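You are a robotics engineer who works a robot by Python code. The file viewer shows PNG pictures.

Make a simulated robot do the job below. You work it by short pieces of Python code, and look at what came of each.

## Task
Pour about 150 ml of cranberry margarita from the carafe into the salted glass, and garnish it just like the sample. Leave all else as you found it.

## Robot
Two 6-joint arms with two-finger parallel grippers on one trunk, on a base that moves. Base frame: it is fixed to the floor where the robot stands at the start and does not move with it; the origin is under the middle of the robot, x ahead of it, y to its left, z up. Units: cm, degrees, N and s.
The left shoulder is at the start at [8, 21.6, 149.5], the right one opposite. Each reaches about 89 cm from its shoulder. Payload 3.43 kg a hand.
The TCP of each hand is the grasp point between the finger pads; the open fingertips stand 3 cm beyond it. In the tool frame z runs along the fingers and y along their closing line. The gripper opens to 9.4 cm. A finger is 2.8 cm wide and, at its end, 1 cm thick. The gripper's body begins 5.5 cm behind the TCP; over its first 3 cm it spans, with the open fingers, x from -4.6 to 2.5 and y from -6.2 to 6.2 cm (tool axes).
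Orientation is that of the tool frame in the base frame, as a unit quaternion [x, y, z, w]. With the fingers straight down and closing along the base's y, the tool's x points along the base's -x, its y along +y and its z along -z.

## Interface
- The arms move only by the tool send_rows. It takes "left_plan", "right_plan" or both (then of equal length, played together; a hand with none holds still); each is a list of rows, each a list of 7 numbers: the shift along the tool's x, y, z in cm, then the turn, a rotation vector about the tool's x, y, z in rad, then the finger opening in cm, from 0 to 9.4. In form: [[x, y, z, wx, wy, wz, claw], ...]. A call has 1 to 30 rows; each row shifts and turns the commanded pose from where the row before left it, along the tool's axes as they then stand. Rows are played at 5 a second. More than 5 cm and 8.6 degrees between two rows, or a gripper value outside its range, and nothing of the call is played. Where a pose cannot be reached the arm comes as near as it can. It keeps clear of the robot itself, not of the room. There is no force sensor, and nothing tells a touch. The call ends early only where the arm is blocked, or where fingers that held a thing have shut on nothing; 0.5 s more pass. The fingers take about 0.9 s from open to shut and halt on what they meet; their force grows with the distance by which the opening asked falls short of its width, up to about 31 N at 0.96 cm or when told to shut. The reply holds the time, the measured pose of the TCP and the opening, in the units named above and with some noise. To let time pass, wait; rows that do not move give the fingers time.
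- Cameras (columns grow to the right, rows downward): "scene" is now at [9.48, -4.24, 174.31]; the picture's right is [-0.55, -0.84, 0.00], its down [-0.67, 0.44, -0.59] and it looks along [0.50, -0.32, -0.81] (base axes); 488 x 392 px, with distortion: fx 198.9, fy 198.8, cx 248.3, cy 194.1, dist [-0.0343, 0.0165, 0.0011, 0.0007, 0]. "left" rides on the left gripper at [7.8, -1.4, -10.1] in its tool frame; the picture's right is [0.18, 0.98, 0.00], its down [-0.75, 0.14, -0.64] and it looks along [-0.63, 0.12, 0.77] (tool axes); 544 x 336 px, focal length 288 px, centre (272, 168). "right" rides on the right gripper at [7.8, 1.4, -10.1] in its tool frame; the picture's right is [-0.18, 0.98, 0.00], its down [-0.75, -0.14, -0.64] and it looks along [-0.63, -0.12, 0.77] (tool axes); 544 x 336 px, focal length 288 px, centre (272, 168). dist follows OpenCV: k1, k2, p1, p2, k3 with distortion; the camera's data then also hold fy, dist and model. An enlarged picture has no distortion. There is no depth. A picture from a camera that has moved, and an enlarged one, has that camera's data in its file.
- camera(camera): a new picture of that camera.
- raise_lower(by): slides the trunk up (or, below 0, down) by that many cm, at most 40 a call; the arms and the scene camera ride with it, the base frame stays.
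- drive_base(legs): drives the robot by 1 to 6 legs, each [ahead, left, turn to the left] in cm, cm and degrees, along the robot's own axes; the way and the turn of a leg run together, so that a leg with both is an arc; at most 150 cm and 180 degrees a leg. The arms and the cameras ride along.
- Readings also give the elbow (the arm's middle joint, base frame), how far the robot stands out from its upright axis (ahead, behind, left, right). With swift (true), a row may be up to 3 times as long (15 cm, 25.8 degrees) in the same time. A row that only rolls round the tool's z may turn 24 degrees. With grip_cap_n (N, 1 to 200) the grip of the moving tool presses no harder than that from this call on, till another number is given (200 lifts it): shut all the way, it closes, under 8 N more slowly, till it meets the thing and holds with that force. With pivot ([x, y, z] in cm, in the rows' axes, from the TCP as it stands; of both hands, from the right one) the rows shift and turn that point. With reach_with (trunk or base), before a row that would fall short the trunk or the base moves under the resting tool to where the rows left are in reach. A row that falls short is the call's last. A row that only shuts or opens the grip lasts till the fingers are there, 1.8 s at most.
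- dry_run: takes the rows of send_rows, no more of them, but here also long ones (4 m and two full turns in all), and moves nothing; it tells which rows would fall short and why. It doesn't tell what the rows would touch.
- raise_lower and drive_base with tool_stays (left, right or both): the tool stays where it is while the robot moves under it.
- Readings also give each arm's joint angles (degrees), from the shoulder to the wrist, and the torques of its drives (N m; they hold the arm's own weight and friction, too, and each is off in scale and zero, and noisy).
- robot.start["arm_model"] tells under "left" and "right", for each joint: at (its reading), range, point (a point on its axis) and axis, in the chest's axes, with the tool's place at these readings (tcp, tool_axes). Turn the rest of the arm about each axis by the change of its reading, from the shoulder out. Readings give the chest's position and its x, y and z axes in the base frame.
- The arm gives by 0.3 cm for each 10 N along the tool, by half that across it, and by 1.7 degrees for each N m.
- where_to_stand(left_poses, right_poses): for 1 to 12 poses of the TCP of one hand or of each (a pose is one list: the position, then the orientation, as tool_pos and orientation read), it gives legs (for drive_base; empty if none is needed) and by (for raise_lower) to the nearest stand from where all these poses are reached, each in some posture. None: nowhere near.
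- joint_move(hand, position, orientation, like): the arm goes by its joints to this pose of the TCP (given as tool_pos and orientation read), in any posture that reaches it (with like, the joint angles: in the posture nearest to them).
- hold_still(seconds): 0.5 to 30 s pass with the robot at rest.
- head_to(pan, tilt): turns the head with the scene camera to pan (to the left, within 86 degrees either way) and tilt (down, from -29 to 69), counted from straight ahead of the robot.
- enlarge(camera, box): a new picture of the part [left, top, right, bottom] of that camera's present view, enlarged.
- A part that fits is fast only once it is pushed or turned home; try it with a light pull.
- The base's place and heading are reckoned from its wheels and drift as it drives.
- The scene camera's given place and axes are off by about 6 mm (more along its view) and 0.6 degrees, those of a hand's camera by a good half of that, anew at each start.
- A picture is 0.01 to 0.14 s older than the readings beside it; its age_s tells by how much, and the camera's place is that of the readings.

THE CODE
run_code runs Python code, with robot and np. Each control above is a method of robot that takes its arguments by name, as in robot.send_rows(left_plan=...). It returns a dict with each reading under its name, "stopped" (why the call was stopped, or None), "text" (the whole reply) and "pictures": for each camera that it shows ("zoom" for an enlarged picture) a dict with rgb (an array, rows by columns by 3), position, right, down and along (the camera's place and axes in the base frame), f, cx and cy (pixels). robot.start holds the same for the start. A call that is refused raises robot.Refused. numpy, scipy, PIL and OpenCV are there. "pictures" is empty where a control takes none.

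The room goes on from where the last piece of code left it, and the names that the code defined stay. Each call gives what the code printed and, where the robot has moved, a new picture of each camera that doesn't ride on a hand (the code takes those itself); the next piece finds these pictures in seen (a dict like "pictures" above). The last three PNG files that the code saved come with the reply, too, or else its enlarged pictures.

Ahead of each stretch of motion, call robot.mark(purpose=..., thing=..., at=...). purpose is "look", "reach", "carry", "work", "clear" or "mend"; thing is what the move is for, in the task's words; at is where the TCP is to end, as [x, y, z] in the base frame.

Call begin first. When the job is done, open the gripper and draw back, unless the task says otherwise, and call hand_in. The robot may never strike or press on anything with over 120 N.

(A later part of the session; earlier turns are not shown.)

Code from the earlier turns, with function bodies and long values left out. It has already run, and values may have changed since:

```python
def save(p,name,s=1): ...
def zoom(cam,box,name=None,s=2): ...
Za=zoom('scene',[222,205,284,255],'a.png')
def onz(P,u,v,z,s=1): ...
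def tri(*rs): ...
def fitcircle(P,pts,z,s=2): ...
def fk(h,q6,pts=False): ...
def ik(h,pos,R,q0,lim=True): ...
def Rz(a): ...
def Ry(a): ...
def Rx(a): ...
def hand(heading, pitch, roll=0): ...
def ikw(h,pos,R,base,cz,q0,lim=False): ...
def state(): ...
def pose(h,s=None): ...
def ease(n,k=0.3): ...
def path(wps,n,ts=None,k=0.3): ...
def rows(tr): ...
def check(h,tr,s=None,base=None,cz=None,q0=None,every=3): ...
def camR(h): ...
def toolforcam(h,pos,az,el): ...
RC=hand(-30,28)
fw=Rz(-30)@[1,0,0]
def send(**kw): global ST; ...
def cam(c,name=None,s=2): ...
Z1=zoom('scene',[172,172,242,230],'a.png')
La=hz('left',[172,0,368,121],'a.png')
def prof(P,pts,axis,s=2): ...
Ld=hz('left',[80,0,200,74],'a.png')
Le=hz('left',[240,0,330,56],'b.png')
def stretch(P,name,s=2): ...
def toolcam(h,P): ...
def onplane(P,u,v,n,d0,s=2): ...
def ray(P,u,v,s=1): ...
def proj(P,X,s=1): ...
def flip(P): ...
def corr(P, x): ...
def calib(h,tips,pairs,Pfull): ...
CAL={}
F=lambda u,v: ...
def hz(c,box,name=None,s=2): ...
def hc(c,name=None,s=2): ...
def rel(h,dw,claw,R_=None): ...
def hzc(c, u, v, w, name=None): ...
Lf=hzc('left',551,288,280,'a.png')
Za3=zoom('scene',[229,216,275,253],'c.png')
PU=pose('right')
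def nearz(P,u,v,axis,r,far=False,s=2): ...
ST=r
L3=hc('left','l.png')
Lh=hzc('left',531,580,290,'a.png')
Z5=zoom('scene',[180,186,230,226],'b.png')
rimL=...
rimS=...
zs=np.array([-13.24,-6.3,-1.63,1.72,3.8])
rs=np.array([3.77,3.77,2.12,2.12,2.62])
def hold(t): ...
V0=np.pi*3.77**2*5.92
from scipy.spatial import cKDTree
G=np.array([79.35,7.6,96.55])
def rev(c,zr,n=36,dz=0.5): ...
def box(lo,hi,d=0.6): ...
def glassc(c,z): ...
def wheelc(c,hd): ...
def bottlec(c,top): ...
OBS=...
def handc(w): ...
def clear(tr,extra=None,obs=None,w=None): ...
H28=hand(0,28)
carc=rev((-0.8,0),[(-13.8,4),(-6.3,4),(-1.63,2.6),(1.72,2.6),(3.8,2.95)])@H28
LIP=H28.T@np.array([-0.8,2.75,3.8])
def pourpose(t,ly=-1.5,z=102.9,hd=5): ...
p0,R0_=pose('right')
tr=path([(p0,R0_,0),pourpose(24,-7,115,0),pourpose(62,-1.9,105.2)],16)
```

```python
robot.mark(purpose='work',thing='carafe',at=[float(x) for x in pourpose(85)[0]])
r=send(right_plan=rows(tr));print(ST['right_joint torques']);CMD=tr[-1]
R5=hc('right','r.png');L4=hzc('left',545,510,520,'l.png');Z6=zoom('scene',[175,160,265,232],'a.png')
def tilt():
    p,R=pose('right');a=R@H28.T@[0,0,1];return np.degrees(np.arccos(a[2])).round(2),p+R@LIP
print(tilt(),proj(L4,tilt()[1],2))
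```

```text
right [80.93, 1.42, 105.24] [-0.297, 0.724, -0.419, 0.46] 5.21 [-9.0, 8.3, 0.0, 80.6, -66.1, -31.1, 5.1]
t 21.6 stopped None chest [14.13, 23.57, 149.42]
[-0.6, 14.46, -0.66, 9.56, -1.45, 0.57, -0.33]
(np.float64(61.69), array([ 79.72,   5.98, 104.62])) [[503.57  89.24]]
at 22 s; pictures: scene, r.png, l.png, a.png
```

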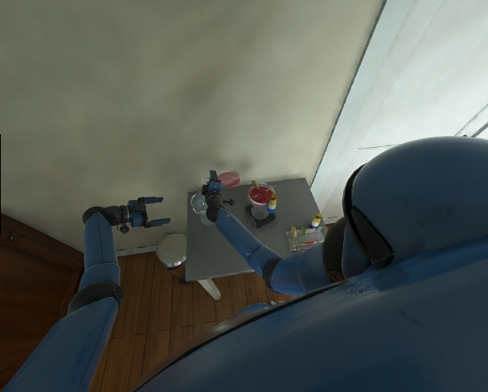

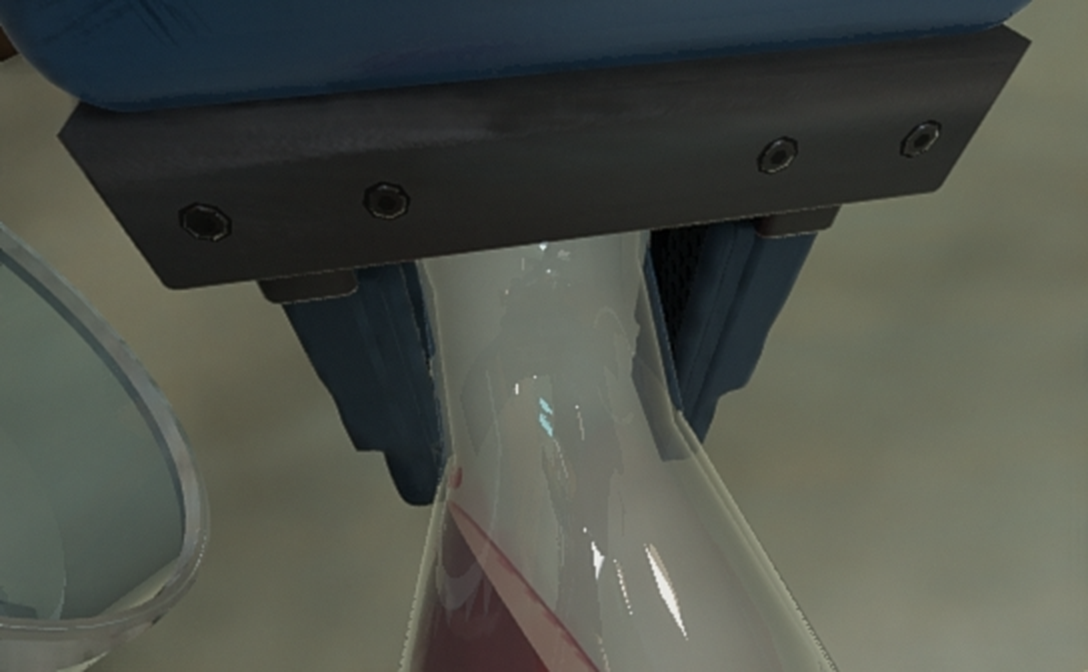

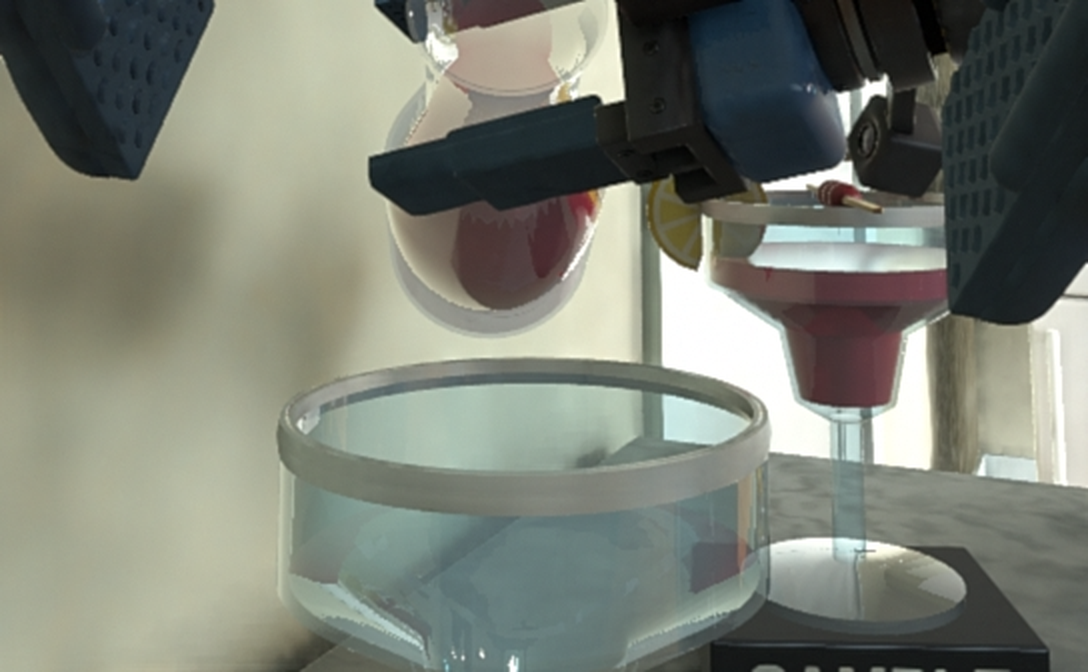

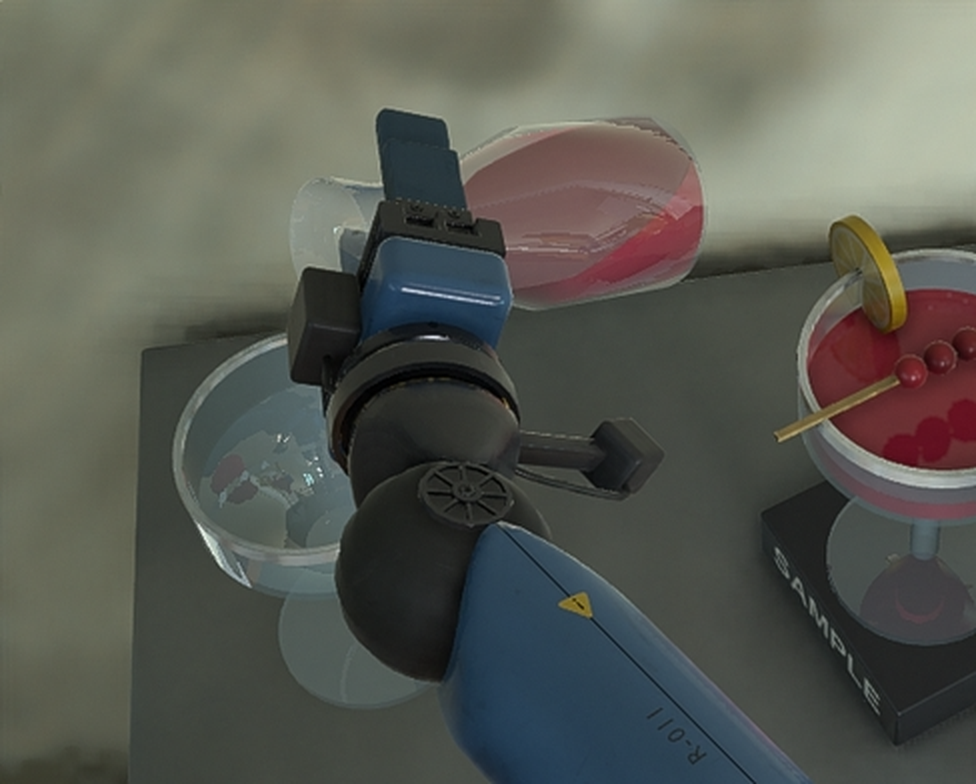

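```python
rimL4=[(281,425),(312,394),(390,369),(470,360),(533,358),(612,361),(695,373),(750,398),(768,424),(720,457),(636,474),(524,481),(415,475),(333,458)]
for z in (96.3,96.5,96.7): print(z,fitcircle(L4,rimL4,z),fitcircle(R5,[(0,226),(80,298),(150,375),(192,445),(206,520),(190,575),(140,612),(60,630)],z))
Lh2=hzc('left',531,580,290,'a.png');print(Lh2['position'])
```

```text
96.3 (array([79.07,  6.23]), np.float64(6.39), 0.125) (array([80.28,  8.13]), np.float64(5.9), 0.078)
96.5 (array([79.06,  7.1 ]), np.float64(6.22), 0.121) (array([79.94,  7.87]), np.float64(5.72), 0.076)
96.7 (array([79.05,  7.96]), np.float64(6.05), 0.118) (array([79.6 ,  7.61]), np.float64(5.54), 0.073)
[ 78.67  39.06 103.88]
at 22 s; pictures: a.png
```

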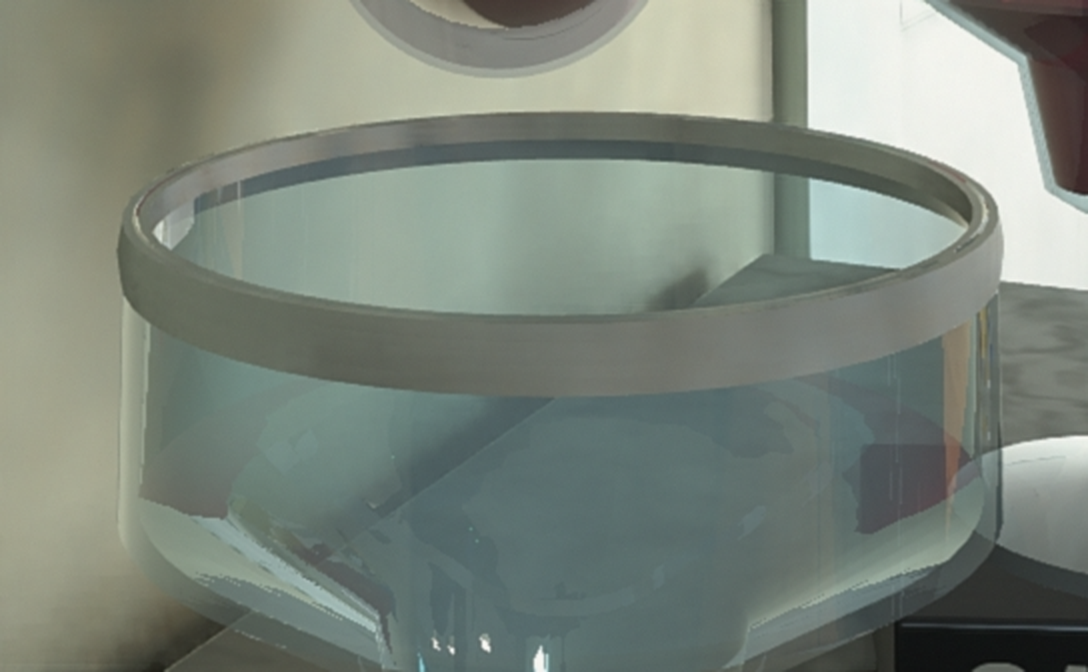

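```python
G=np.array([79.15,7.65,96.6])
p0,R0_=pose('right')
tl=[63,65,67.3,69.5,71.3,72.6,73.5,74.2]+list(np.linspace(74.8,81,14))
tr=[(p0,R0_,0)]
off=p0-pourpose(62,-1.9,105.2)[0]
for t in tl:
    a=np.clip((t-62)/11.5,0,1);p_,R_,_=pourpose(t,-1.9+0.4*a,105.2-2.3*a);tr.append((p_+off*(1-a),R_,0))
r=send(right_plan=rows(tr));CMD=tr[-1]
L5=hzc('left',545,510,520,'l.png');print(tilt());R6=hc('right','r.png');Z7=zoom('scene',[175,160,265,232],'a.png')
```

```text
right [80.29, 2.13, 102.97] [-0.365, 0.634, -0.54, 0.417] 5.21 [-11.5, 9.8, 0.0, 68.9, -99.5, -34.5, 21.9]
t 27.4 stopped None chest [14.11, 23.56, 149.42]
(np.float64(81.29), array([ 79.11,   6.21, 100.83]))
at 30 s; pictures: scene, l.png, r.png, a.png
```

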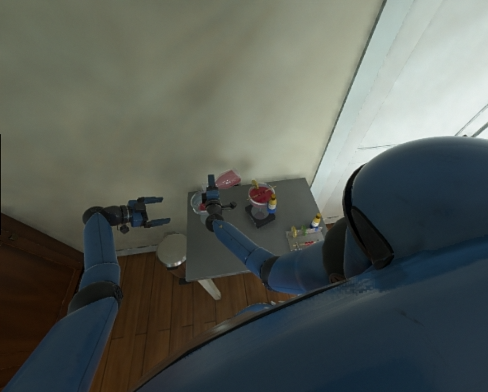

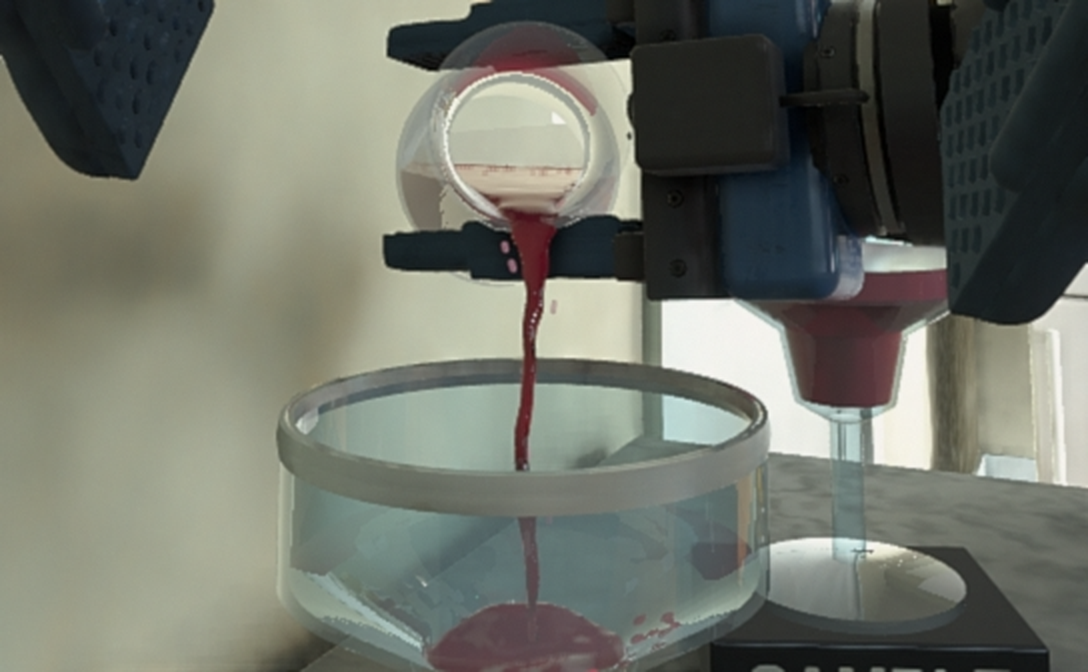

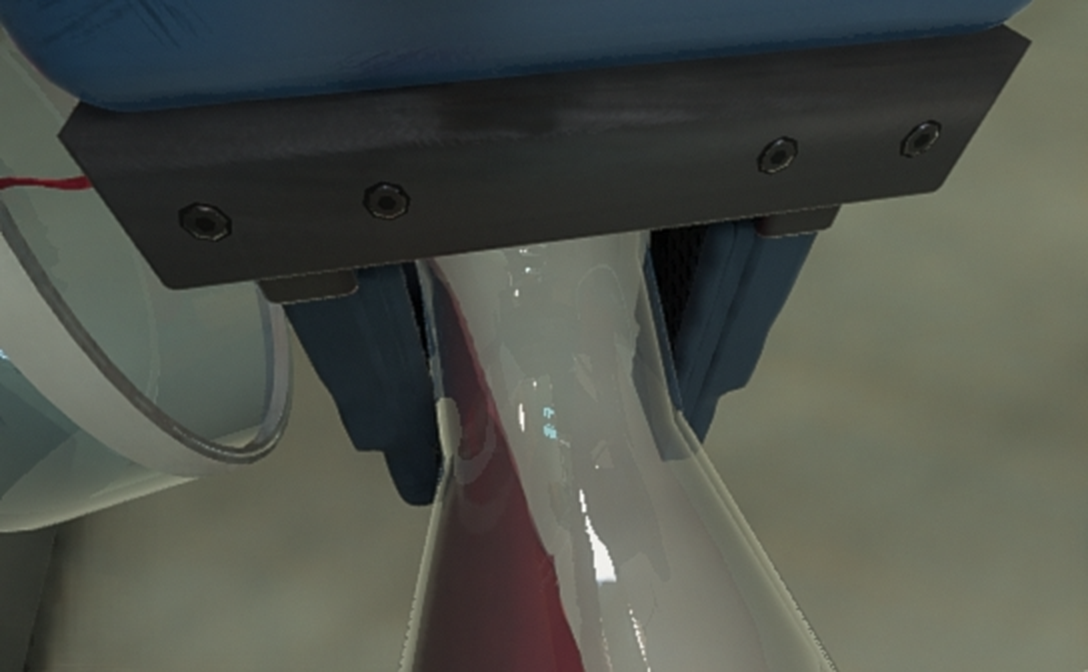

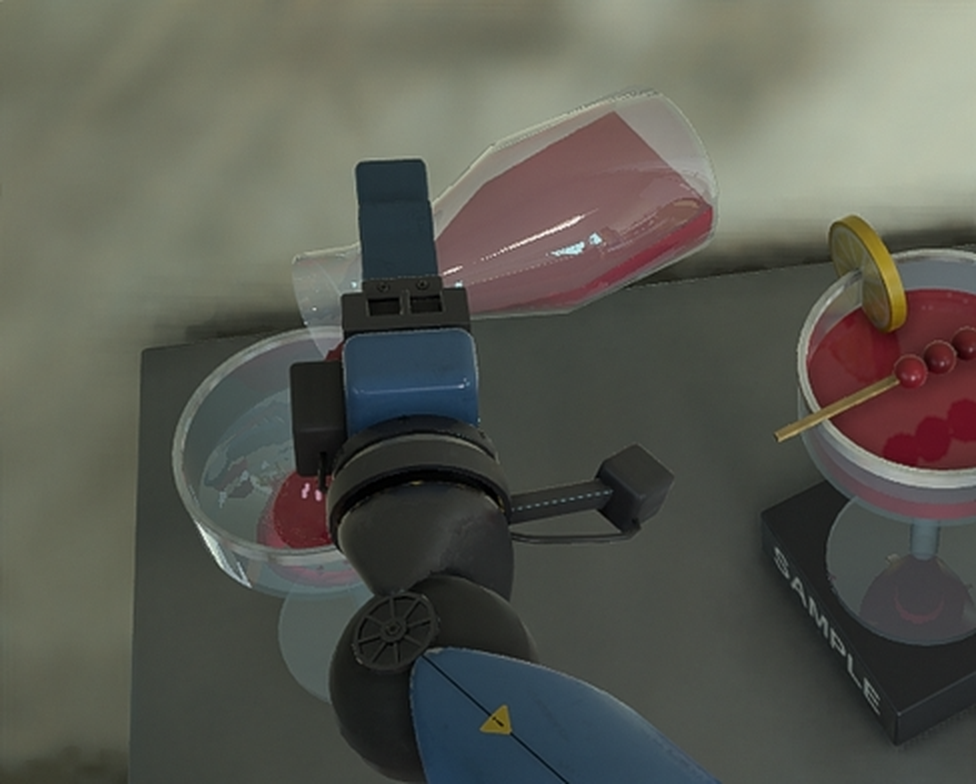

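```python
L6=hzc('left',531,580,290,'l.png');Z8=zoom('scene',[180,186,230,226],'a.png')
Lec=corr(Le,CAL['left']);Lac=corr(La,CAL['left']);SA=np.array([65.45,-15.8])
print(prof(Lec,[(330,175),(903,175),(385,555),(842,555),(0,25)],SA), nearz(Lec,612,621,SA,1.95), nearz(Lec,612,250,SA,2.5), nearz(Lec,612,114,SA,5.72))
print(nearz(Lac,492,174,SA,6.08),nearz(Lac,492,336,SA,5.72),prof(Lac,[(185,272),(795,275),(168,150),(816,150)],SA))
```

```text
[[ 2.45 94.32]
 [-2.49 94.28]
 [ 1.95 91.21]
 [-1.95 91.17]
 [ 5.25 95.76]] 91.4224365598126 94.42940896897007 96.3849925689087
100.01700222325688 97.53083194581502 [[ 5.71 97.56]
 [-5.64 97.44]
 [ 6.07 99.76]
 [-6.07 99.71]]
at 35 s; pictures: l.png, a.png
```

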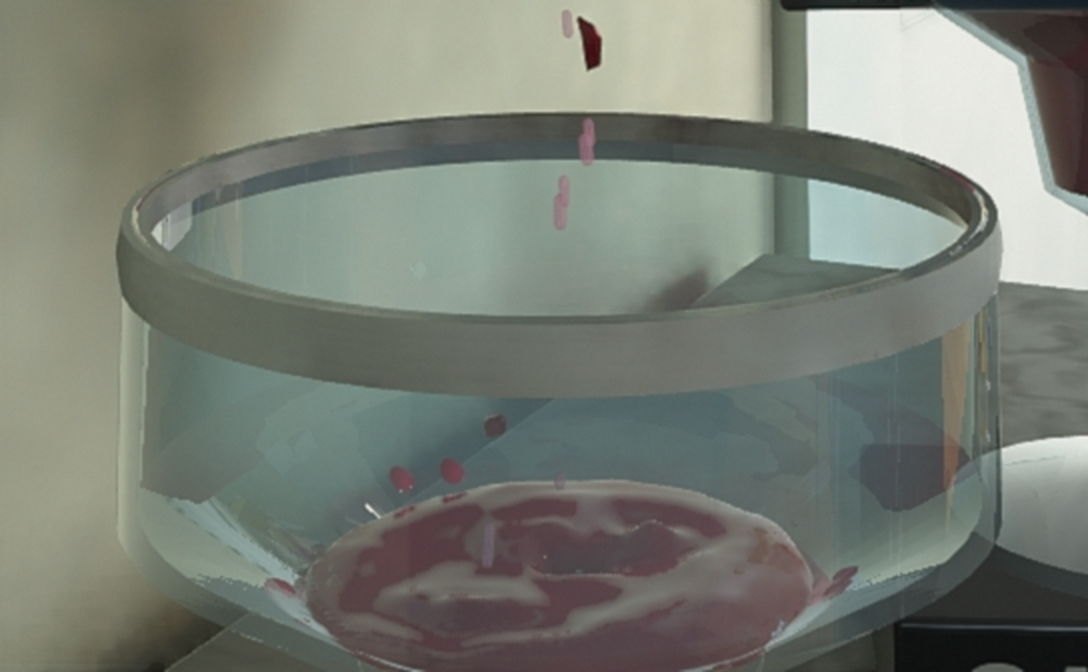

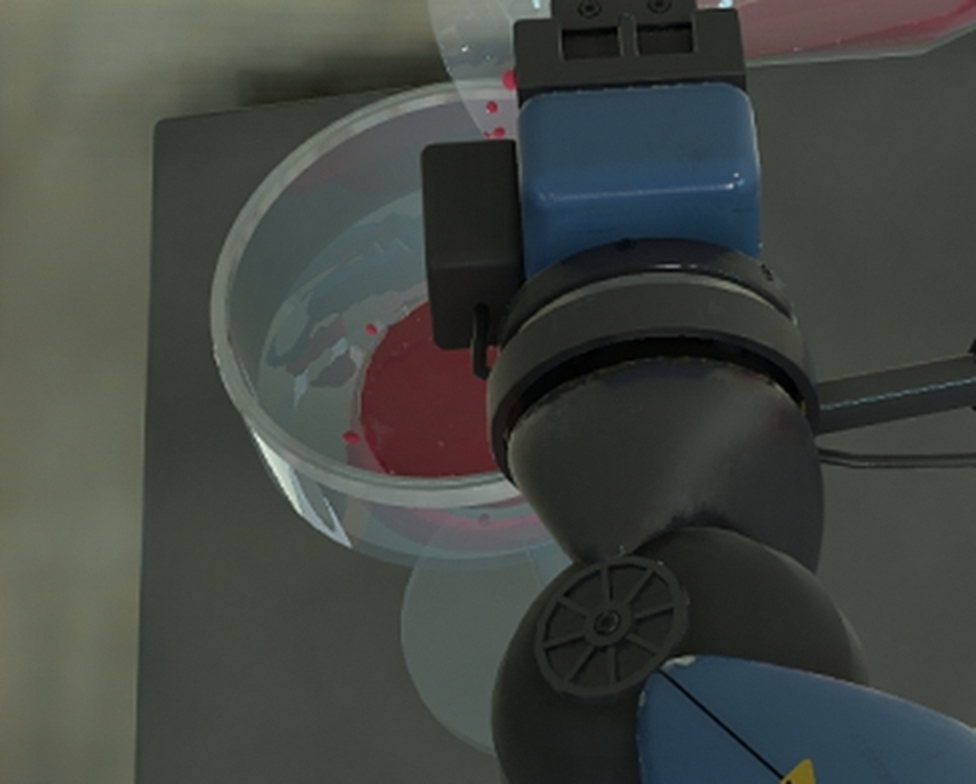

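```python
def gvol(z):  # z relative to the rim top
    zz=np.linspace(-8.8,z,400);return np.trapezoid(np.pi*np.interp(zz,[-8.8,-5.75,-3.77,0],[1.95,2.47,5.68,5.8])**2,zz)
tr=[CMD]+[pourpose(t) for t in np.linspace(81,87.5,13)[1:]]
r=send(right_plan=rows(tr));CMD=tr[-1]
print(tilt())
L7=hzc('left',531,580,290,'l.png')
r=robot.hold_still(seconds=2);ST=r
L8=hzc('left',531,580,290,'a.png');print(r['time_s'])
```

```text
right [80.3, 2.38, 102.99] [-0.388, 0.601, -0.576, 0.395] 5.21 [-12.0, 10.4, 0.0, 66.2, -106.7, -36.5, 22.8]
t 41.1 stopped None chest [14.1, 23.56, 149.42]
(np.float64(87.95), array([ 79.12,   6.18, 100.38]))
44.6
at 46 s; pictures: scene, l.png, a.png
```

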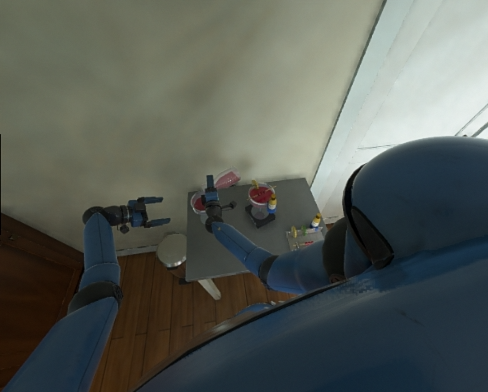

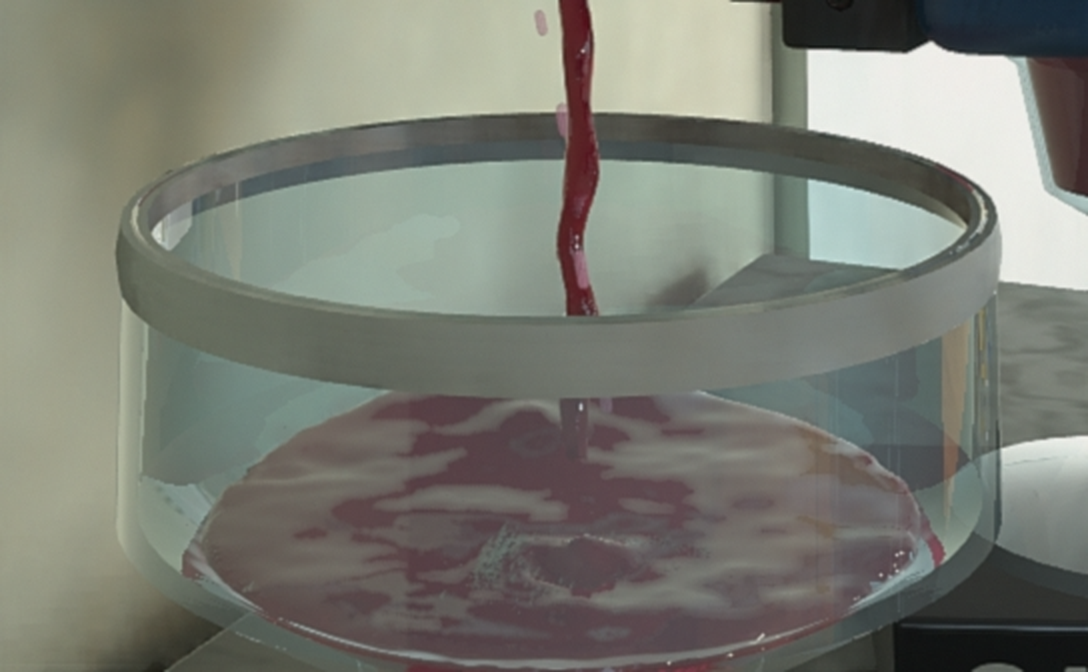

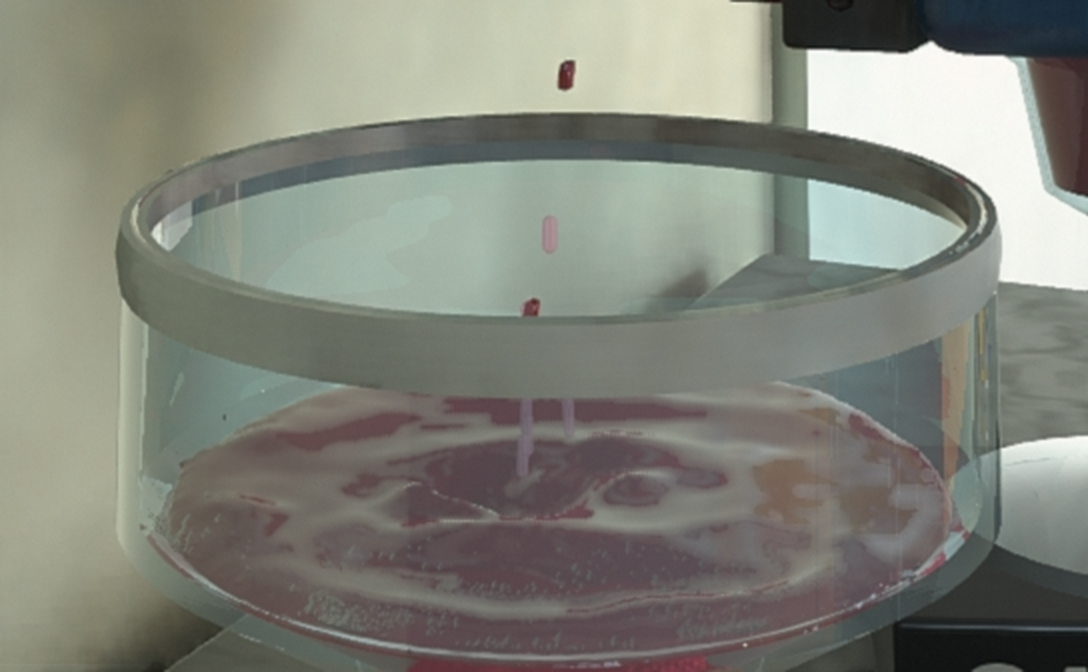

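```python
tr=[CMD]+[pourpose(t) for t in (87.8,88,88,88,88,87.5,86,83.5,80,76)]+[pourpose(71,-1.5,103.4),pourpose(66,-1.5,104.3),pourpose(61,-1.6,105.3),pourpose(56,-1.8,106.6)]
t2=path([tr[-1],pourpose(26,-6,115,0),(np.array([78.85,-10.4,121]),hand(-8,28),0)],14,k=0.01)
e=np.cumsum([1,1,1,1,1,1,1,1,1,1,.9,.7,.45,.2]);e=e/e[-1]*14
t2f=path([tr[-1],pourpose(26,-6,115,0),(np.array([78.85,-10.4,121]),hand(-8,28),0)],140,k=0.0001)
tr+=[t2f[int(round(x*10))] for x in e]
r=send(right_plan=rows(tr));CMD=tr[-1]
L9=hzc('left',531,580,290,'l.png');Lf2=hzc('left',551,288,280,'a.png');Z9=zoom('scene',[180,186,230,226],'b.png')
```

```text
right [78.81, -10.12, 121.2] [0.058, 0.855, -0.039, 0.513] 5.21 [13.8, 13.7, 0.0, 112.4, 5.5, -64.3, -5.6]
t 55.1 stopped None chest [14.09, 23.56, 149.42]
at 55 s; pictures: scene, l.png, a.png, b.png
```

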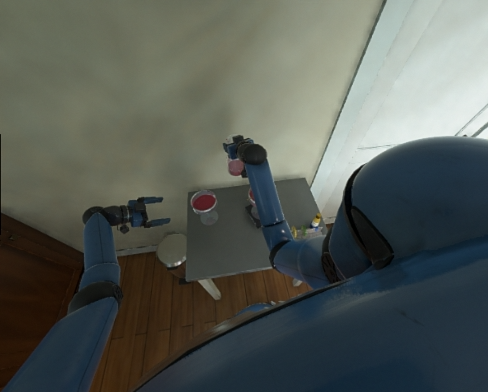

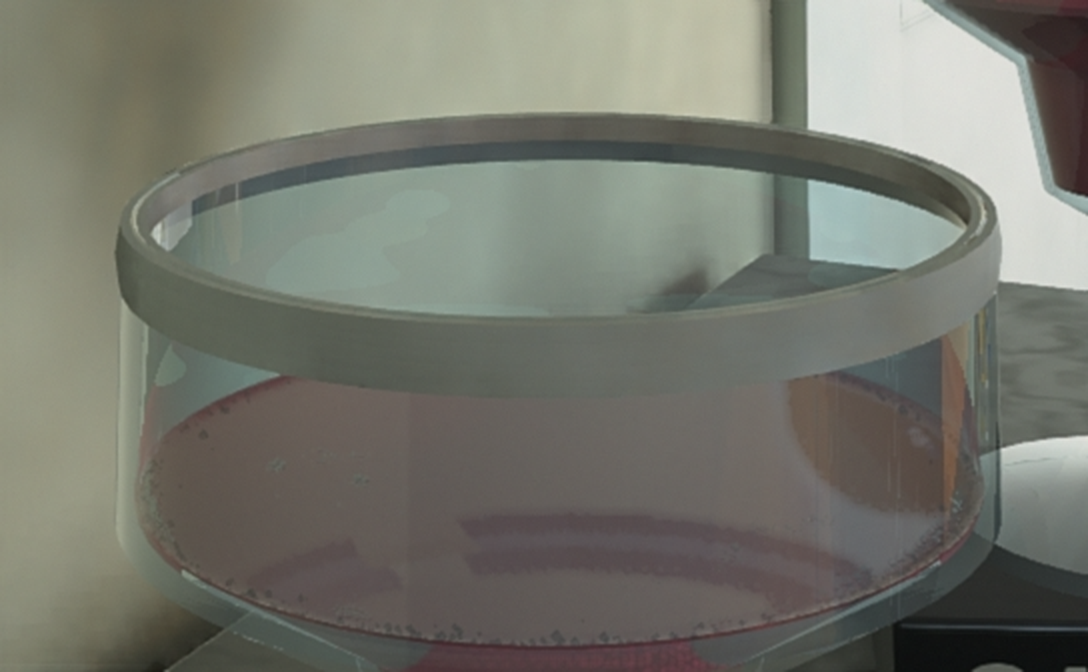

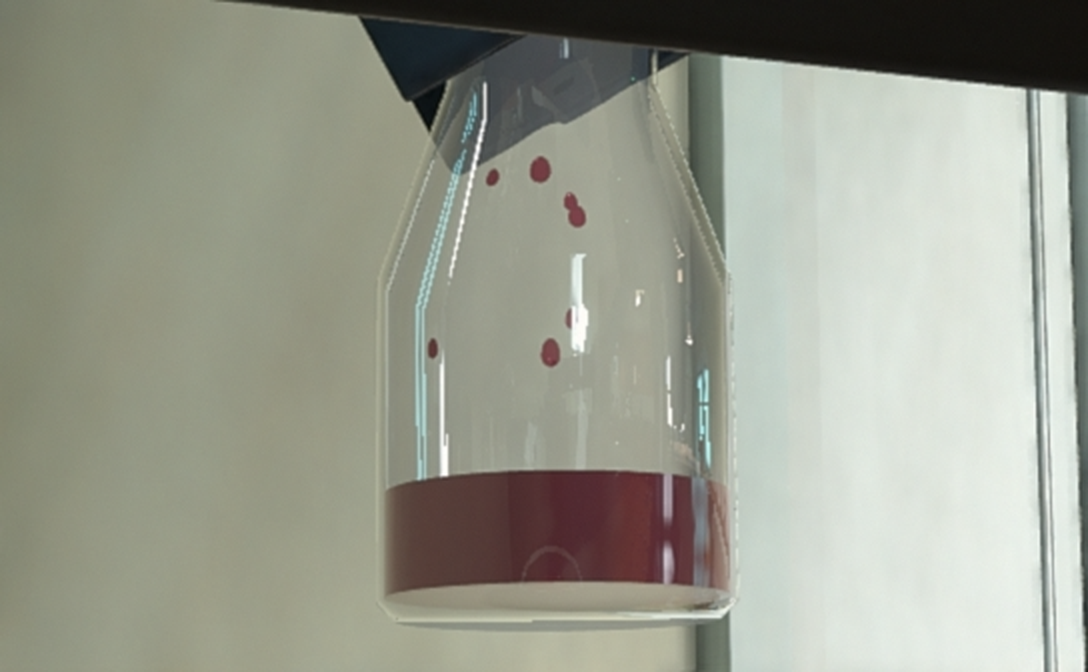

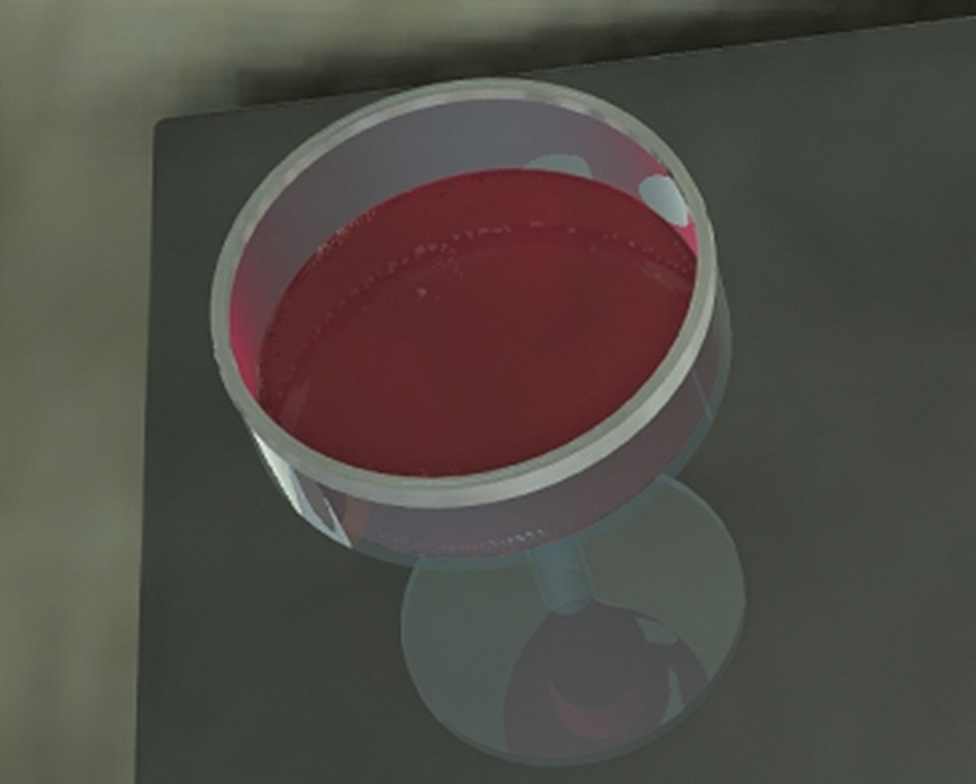

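```python
def edges(P,col):
    a=P['rgb'][:,col-3:col+4].astype(float).mean(1);g=np.abs(np.gradient(a[:,1]));return g
def peak(g,v,w=4):
    i=int(v);k=i-w+np.argmax(g[i-w:i+w+1]);x=np.arange(k-2,k+3);return (g[x]*x).sum()/g[x].sum()
pn=pose('right')[0]
for P,ax,u,v1,v2 in ((Lf,PU[0][:2]+[-.95,0.1],536,301,588),(Lf2,pn[:2]+[-.95,0.1],546,470,582)):
    g=edges(P,u//2);a,b=peak(g,v1/2)*2+.5,peak(g,v2/2)*2+.5
    h=nearz(P,u,a,ax,3.77)-nearz(P,u,b,ax,3.77);print(a,b,h,h*np.pi*3.77**2)
zl=nearz(L9,560,644,G[:2],5.68);zr=nearz(L9,560,322,G[:2],6.05);print(zl,zr,gvol(zl-zr))
print('berry',onz(Z1,425,311,101.2,2),onz(Z6,940,356,101.2,2),'pick end',onz(Z1,202,410,101.2,2),onz(Z6,777,436,101.2,2))
p0,R0_=pose('right');CP=np.array([68.75,-41.19,93.64])
tr=path([(p0,R0_,0),(np.array([73.5,-26,121]),hand(-20,28),0),(CP+[0.4,1.5,19],hand(-29,28),0),(CP+[0,0,8],RC,0),(CP+[0,0,1.2],RC,0)],22)
check('right',tr);clear(tr,carc,w=5.2)
```

```text
300.8146704464919 588.1363636363636 5.909962694559027 263.88658482632894
469.9358353510895 581.5161394448031 2.290542176276091 102.27532448802799
93.1496687512864 96.72215737560752 175.69022334298936
berry [ 65.5  -15.78 101.2 ] [ 65.77 -15.67 101.2 ] pick end [ 65.84  -7.88 101.2 ] [ 66.1   -7.63 101.2 ]
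right 22 rows; max step 3.27 2.0
0 tcp [ 78.8 -10.1 121.2] q [ 14.  14. 112.   5. -64.  -5.] 0.0 el [ 34.  -1. 115.] wr [ 61.  -8. 131.] cam [ 66.5  -7.  119.1]
3 tcp [ 77.9 -12.7 121.4] q [ 17.  14. 113.   6. -65.  -6.] 0.0 el [ 34.  -1. 115.] wr [ 60. -10. 131.] cam [ 65.8  -9.2 119.3]
6 tcp [ 75.7 -19.4 121.6] q [ 25.  14. 113.   9. -66.  -8.] 0.0 el [ 33.  -3. 115.] wr [ 58. -15. 131.] cam [ 63.9 -14.8 119.5]
9 tcp [ 72.9 -27.7 120.6] q [ 34.  15. 109.  13. -64. -12.] 0.0 el [ 33.  -5. 115.] wr [ 56. -21. 130.] cam [ 61.7 -21.9 118.5]
12 tcp [ 70.3 -35.8 117.2] q [ 43.  17. 100.  18. -57. -19.] 0.0 el [ 32.  -7. 116.] wr [ 54. -28. 127.] cam [ 59.6 -29.1 115.1]
15 tcp [ 68.9 -40.5 110.1] q [ 47.  17.  87.  23. -45. -25.] 0.0 el [ 32.  -8. 116.] wr [ 53. -32. 120.] cam [ 58.6 -33.2 108. ]
18 tcp [ 68.8 -41.2 100.7] q [ 48.  18.  68.  33. -29. -38.] 0.0 el [ 32.  -9. 116.] wr [ 53. -32. 110.] cam [ 58.6 -33.7  98.5]
21 tcp [ 68.8 -41.2  95.2] q [ 48.  21.  53.  50. -21. -57.] 0.0 el [ 33. -10. 117.] wr [ 53. -32. 105.] cam [ 58.6 -33.7  93.1]
22 tcp [ 68.8 -41.2  94.8] q [ 48.  22.  52.  52. -20. -59.] 0.0 el [ 33. -10. 117.] wr [ 53. -32. 104.] cam [ 58.6 -33.7  92.7]
{'glass': (13.2, 0), 'sample': (5.4, 6), 'rackbottle': (8.2, 22)}
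at 55 s; pictures: none, as the robot has not moved
```

```python
CP=np.array([68.9,-41.1,93.6])
tr=path([(p0,R0_,0),(np.array([73.5,-26,121]),hand(-20,28),0),(CP+[0.4,1.5,19],hand(-29,28),0),(CP+[0,0,8],RC,0),(CP,RC,0)],26,k=0.38)
robot.mark(purpose='carry',thing='carafe',at=[float(x) for x in CP])
r=send(right_plan=rows(tr));CMD=tr[-1];print(ST['right_joint torques'])
R7=hc('right','r.png');L10=hzc('left',720,570,420,'l.png');Z10=zoom('scene',[245,160,345,260],'a.png')
```

```text
right [68.95, -41.11, 93.73] [0.223, 0.827, -0.135, 0.499] 5.2 [47.5, 22.8, 0.0, 47.6, 59.5, -17.7, -66.6]
t 61.1 stopped None chest [14.21, 23.6, 149.44]
[-0.12, 16.31, -0.55, 7.37, 0.45, 0.53, -0.01]
at 61 s; pictures: scene, r.png, l.png, a.png
```

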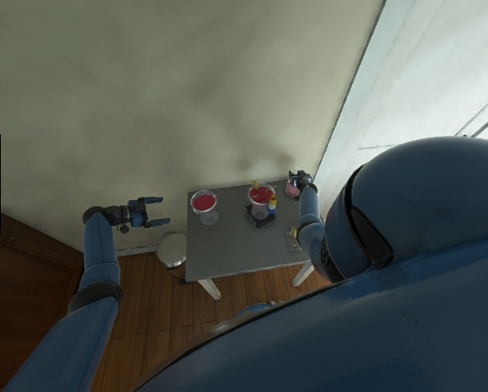

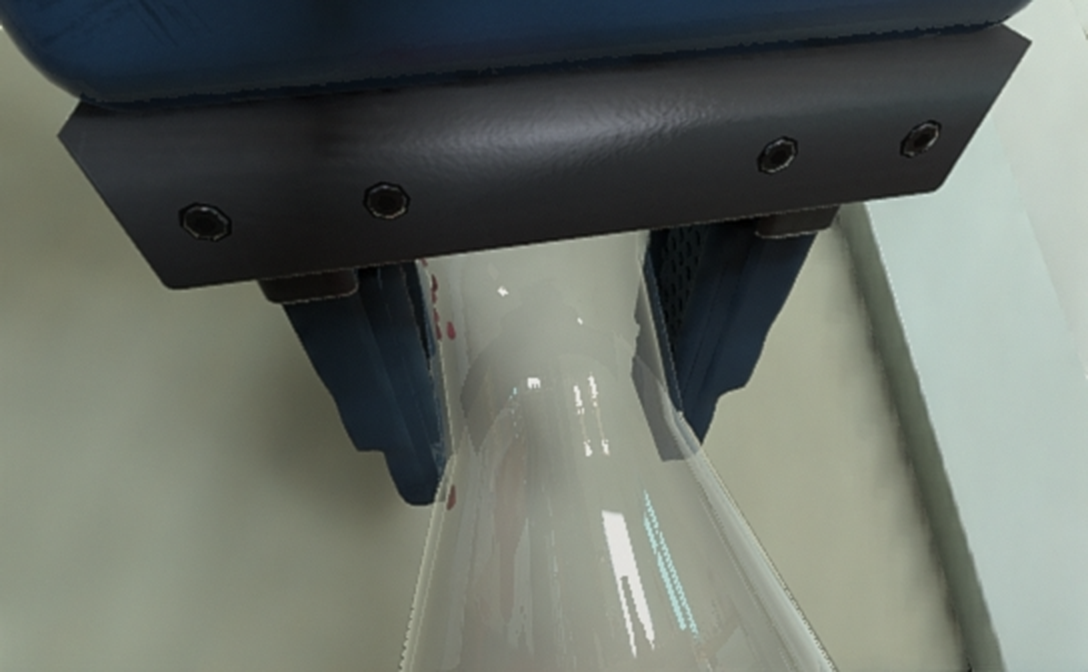

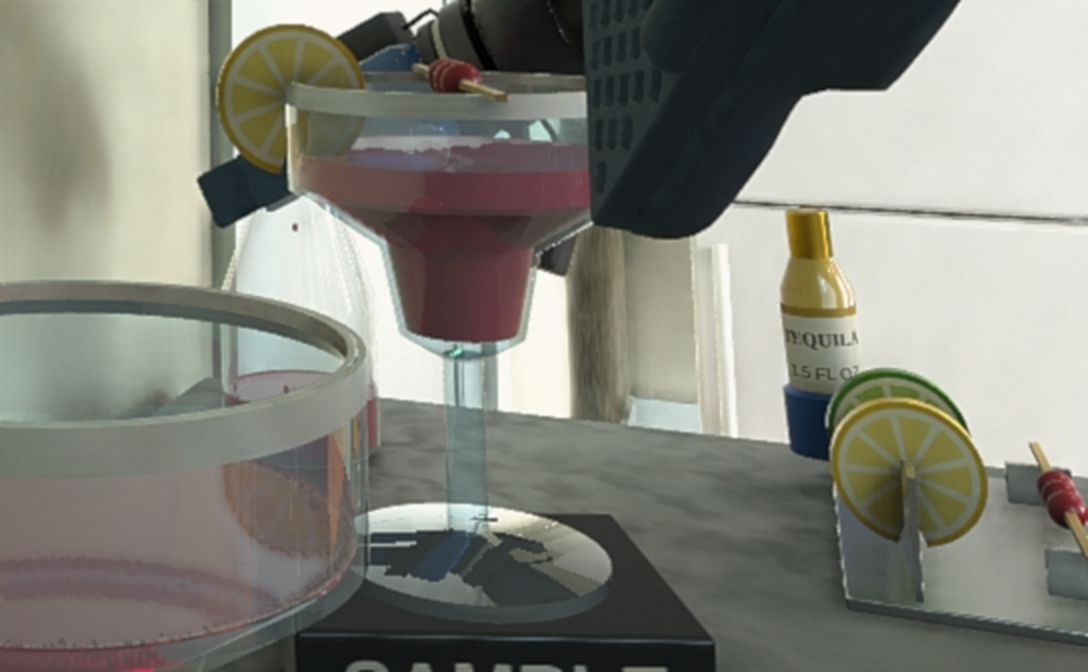

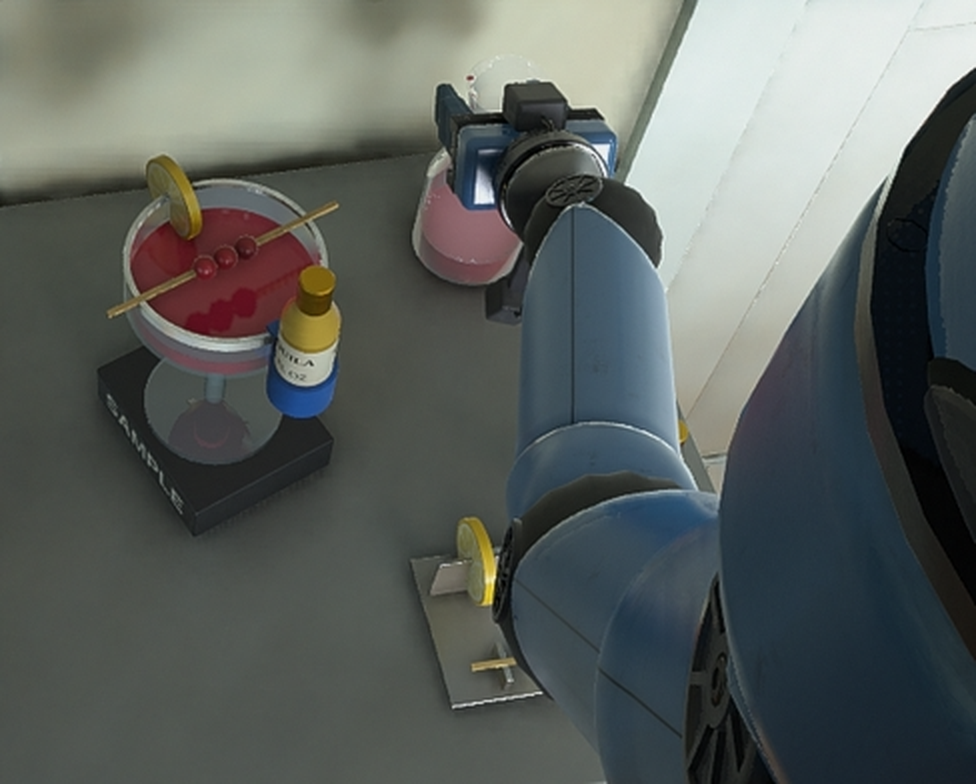

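```python
Lj=hzc('left',885,605,182,'a.png')
Z11=zoom('scene',[280,220,316,255],'b.png')
DR=np.array([0.27,0.17,0])
def shifted(P): Q=dict(P);Q['position']=P['position']+DR;return Q
print('lemon',tri(ray(L10,909,473,2),ray(shifted(Za3),194,385,2)),tri(ray(L10,909,473,2),ray(Z10,476,561,2)))
print('cap',tri(ray(L10,806,212,2),ray(shifted(Za),612,190,2)),tri(ray(shifted(corr(Ld,CAL['left'])),445,65,2),ray(shifted(Za),612,190,2)))
a,b=onz(Za,176,462,85.5,2),onz(Za,713,379,85.5,2);print('rail heading',np.degrees(np.arctan2(*(a-b)[[1,0]])))
a,b=onz(Za,229,669,82.7,2),onz(Za,745,596,82.7,2);print('pick heading',np.degrees(np.arctan2(*(a-b)[[1,0]])))
a,b=onz(Za3,178,266,86.5,2),onz(Za3,209,504,84,2);print('wheel heading',np.degrees(np.arctan2(*(a-b)[[1,0]])),np.linalg.norm(onz(Za3,163,267,86.5,2)-onz(Za3,194,264,86.5,2)))
```

```text
lemon (array([ 46.82, -22.35,  84.88]), [0.42, 0.42]) (array([ 46.7 , -22.5 ,  84.82]), [0.38, 0.38])
cap (array([ 44.79, -34.06,  93.13]), [0.45, 0.45]) (array([ 45.07, -34.26,  92.87]), [0.28, 0.28])
rail heading 66.36064448737201
pick heading 65.19338201878608
wheel heading -24.157893350095176 0.7148383708985765
at 61 s; pictures: a.png, b.png
```

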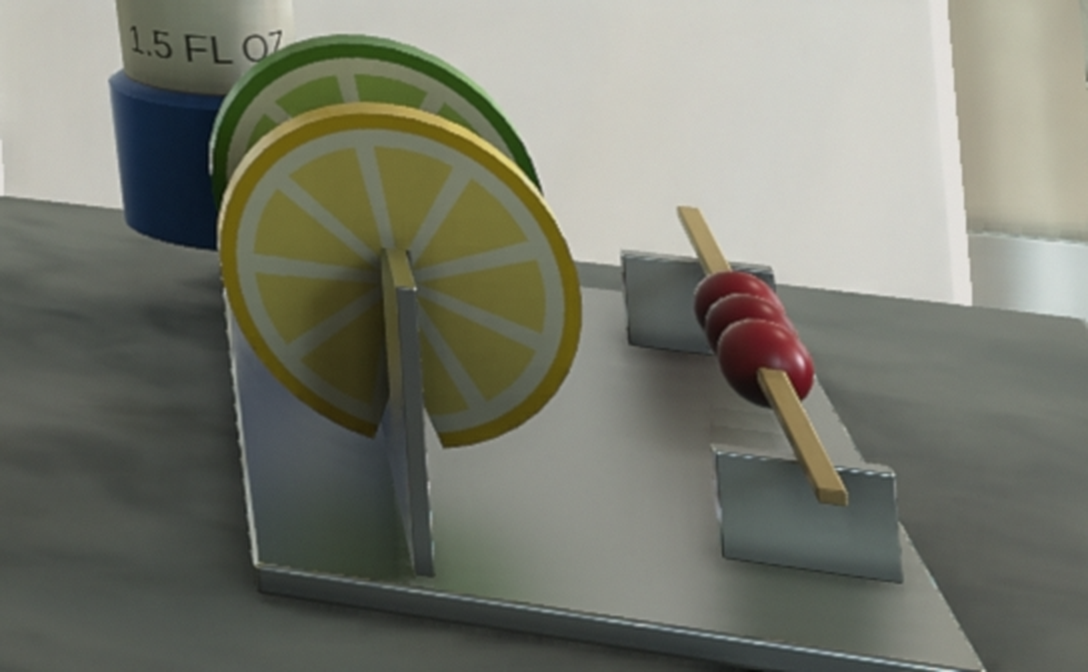

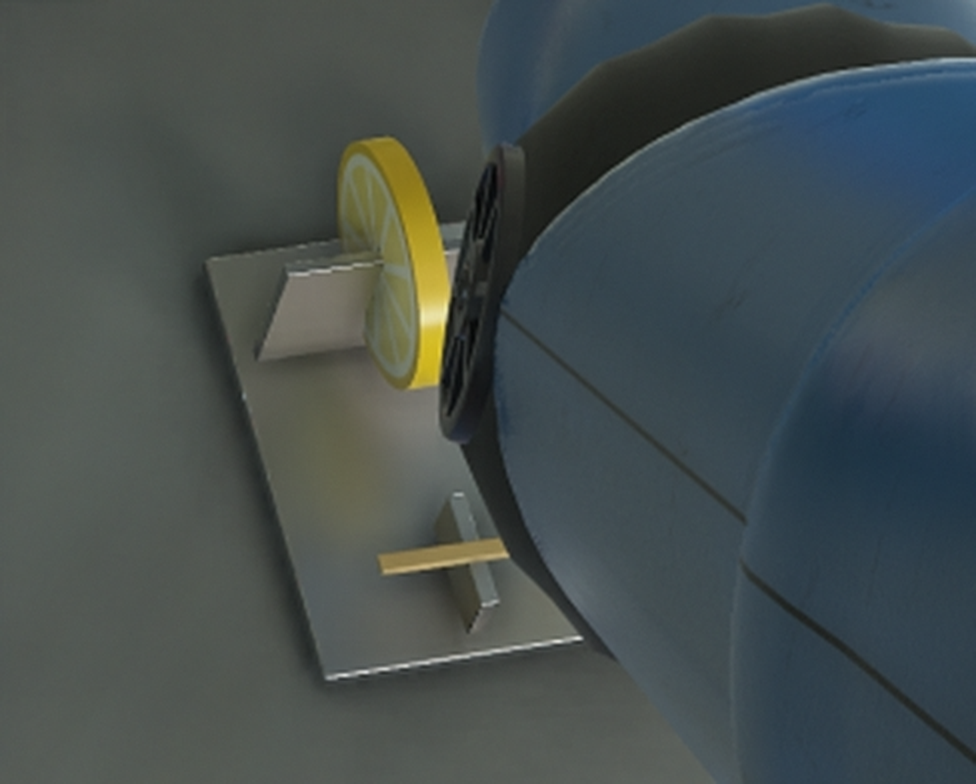

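```python
OBS['carafe']=rev((68.25,-40.7),[(80,4),(87.3,4),(92,2.6),(95.3,2.6),(97.45,2.95)])
OBS['lime']=wheelc((44.6,-26.8,84.75),-24)
W=np.array([46.6,-22.3,85.2]);RW=hand(-24,70)
gW=W+[0,0,0.55]-3*RW[:,2]
p0,R0_=pose('right')
back=p0-8.5*fw+[0,0,5]
tr=path([(p0,R0_,8.6),(p0-4*fw+[0,0,2],R0_,8.6),(back,hand(-29,33),8.4),(np.array([52,-29,99.5]),hand(-26,52),5),(gW+[0,0,4.5],RW,3.0)],18)
check('right',tr);clear(tr[3:])
robot.mark(purpose='clear',thing='carafe',at=[float(x) for x in back])
r=send(right_plan=[[0,0,0,0,0,0,8.6]])
robot.mark(purpose='reach',thing='lemon wheel',at=[float(x) for x in gW])
r=send(right_plan=rows(tr));CMD=tr[-1]
R8=hc('right','r.png');L11=hzc('left',885,575,300,'l.png')
```

```text
right 18 rows; max step 2.39 3.6
0 tcp [ 69.  -41.1  93.7] q [ 48.  23.  47.  60. -18. -67.] 0.0 el [ 34. -11. 117.] wr [ 53. -32. 103.] cam [ 58.8 -33.6  91.5]
3 tcp [ 65.9 -39.3  95.5] q [ 49.  14.  64.  45. -24. -52.] 0.0 el [ 30.  -7. 115.] wr [ 50. -30. 105.] cam [ 55.7 -31.8  93.3]
6 tcp [ 60.7 -36.3  99.3] q [ 52.   5.  87.  28. -43. -35.] 0.0 el [ 26.  -3. 114.] wr [ 46. -28. 111.] cam [ 50.2 -28.9  98.6]
9 tcp [ 55.3 -32.  100.4] q [ 54.  -2. 102.  21. -60. -31.] 0.0 el [ 23.   0. 113.] wr [ 42. -25. 115.] cam [ 44.7 -25.  102.1]
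12 tcp [ 50.5 -27.5  98.6] q [ 54.  -8. 109.  16. -71. -30.] 0.0 el [ 21.   3. 113.] wr [ 40. -22. 115.] cam [ 40.1 -20.9 102.5]
15 tcp [ 47.  -23.5  94.9] q [ 52. -12. 109.  11. -76. -28.] 0.0 el [ 20.   5. 113.] wr [ 39. -20. 114.] cam [ 37.4 -17.6 100.9]
18 tcp [ 45.7 -21.9  93.1] q [ 51. -13. 108.   9. -77. -28.] 0.0 el [ 19.   6. 113.] wr [ 39. -19. 112.] cam [ 36.4 -16.2  99.9]
{'glass': (34.0, 15), 'sample': (7.1, 2), 'rackbottle': (4.9, 1), 'carafe': (1.6, 0), 'lime': (3.6, 15)}
right [68.8, -41.12, 93.55] [0.219, 0.827, -0.133, 0.5] 8.59 [47.7, 23.1, 0.0, 46.9, 61.2, -18.1, -68.7]
t 62.4 stopped None chest [14.19, 23.63, 149.43]
right [45.46, -22.05, 92.91] [0.201, 0.965, -0.035, 0.168] 3.03 [51.4, -13.1, 0.0, 108.0, 9.4, -77.4, -28.6]
t 66.3 stopped None chest [14.19, 23.63, 149.43]
at 66 s; pictures: scene, r.png, l.png
```

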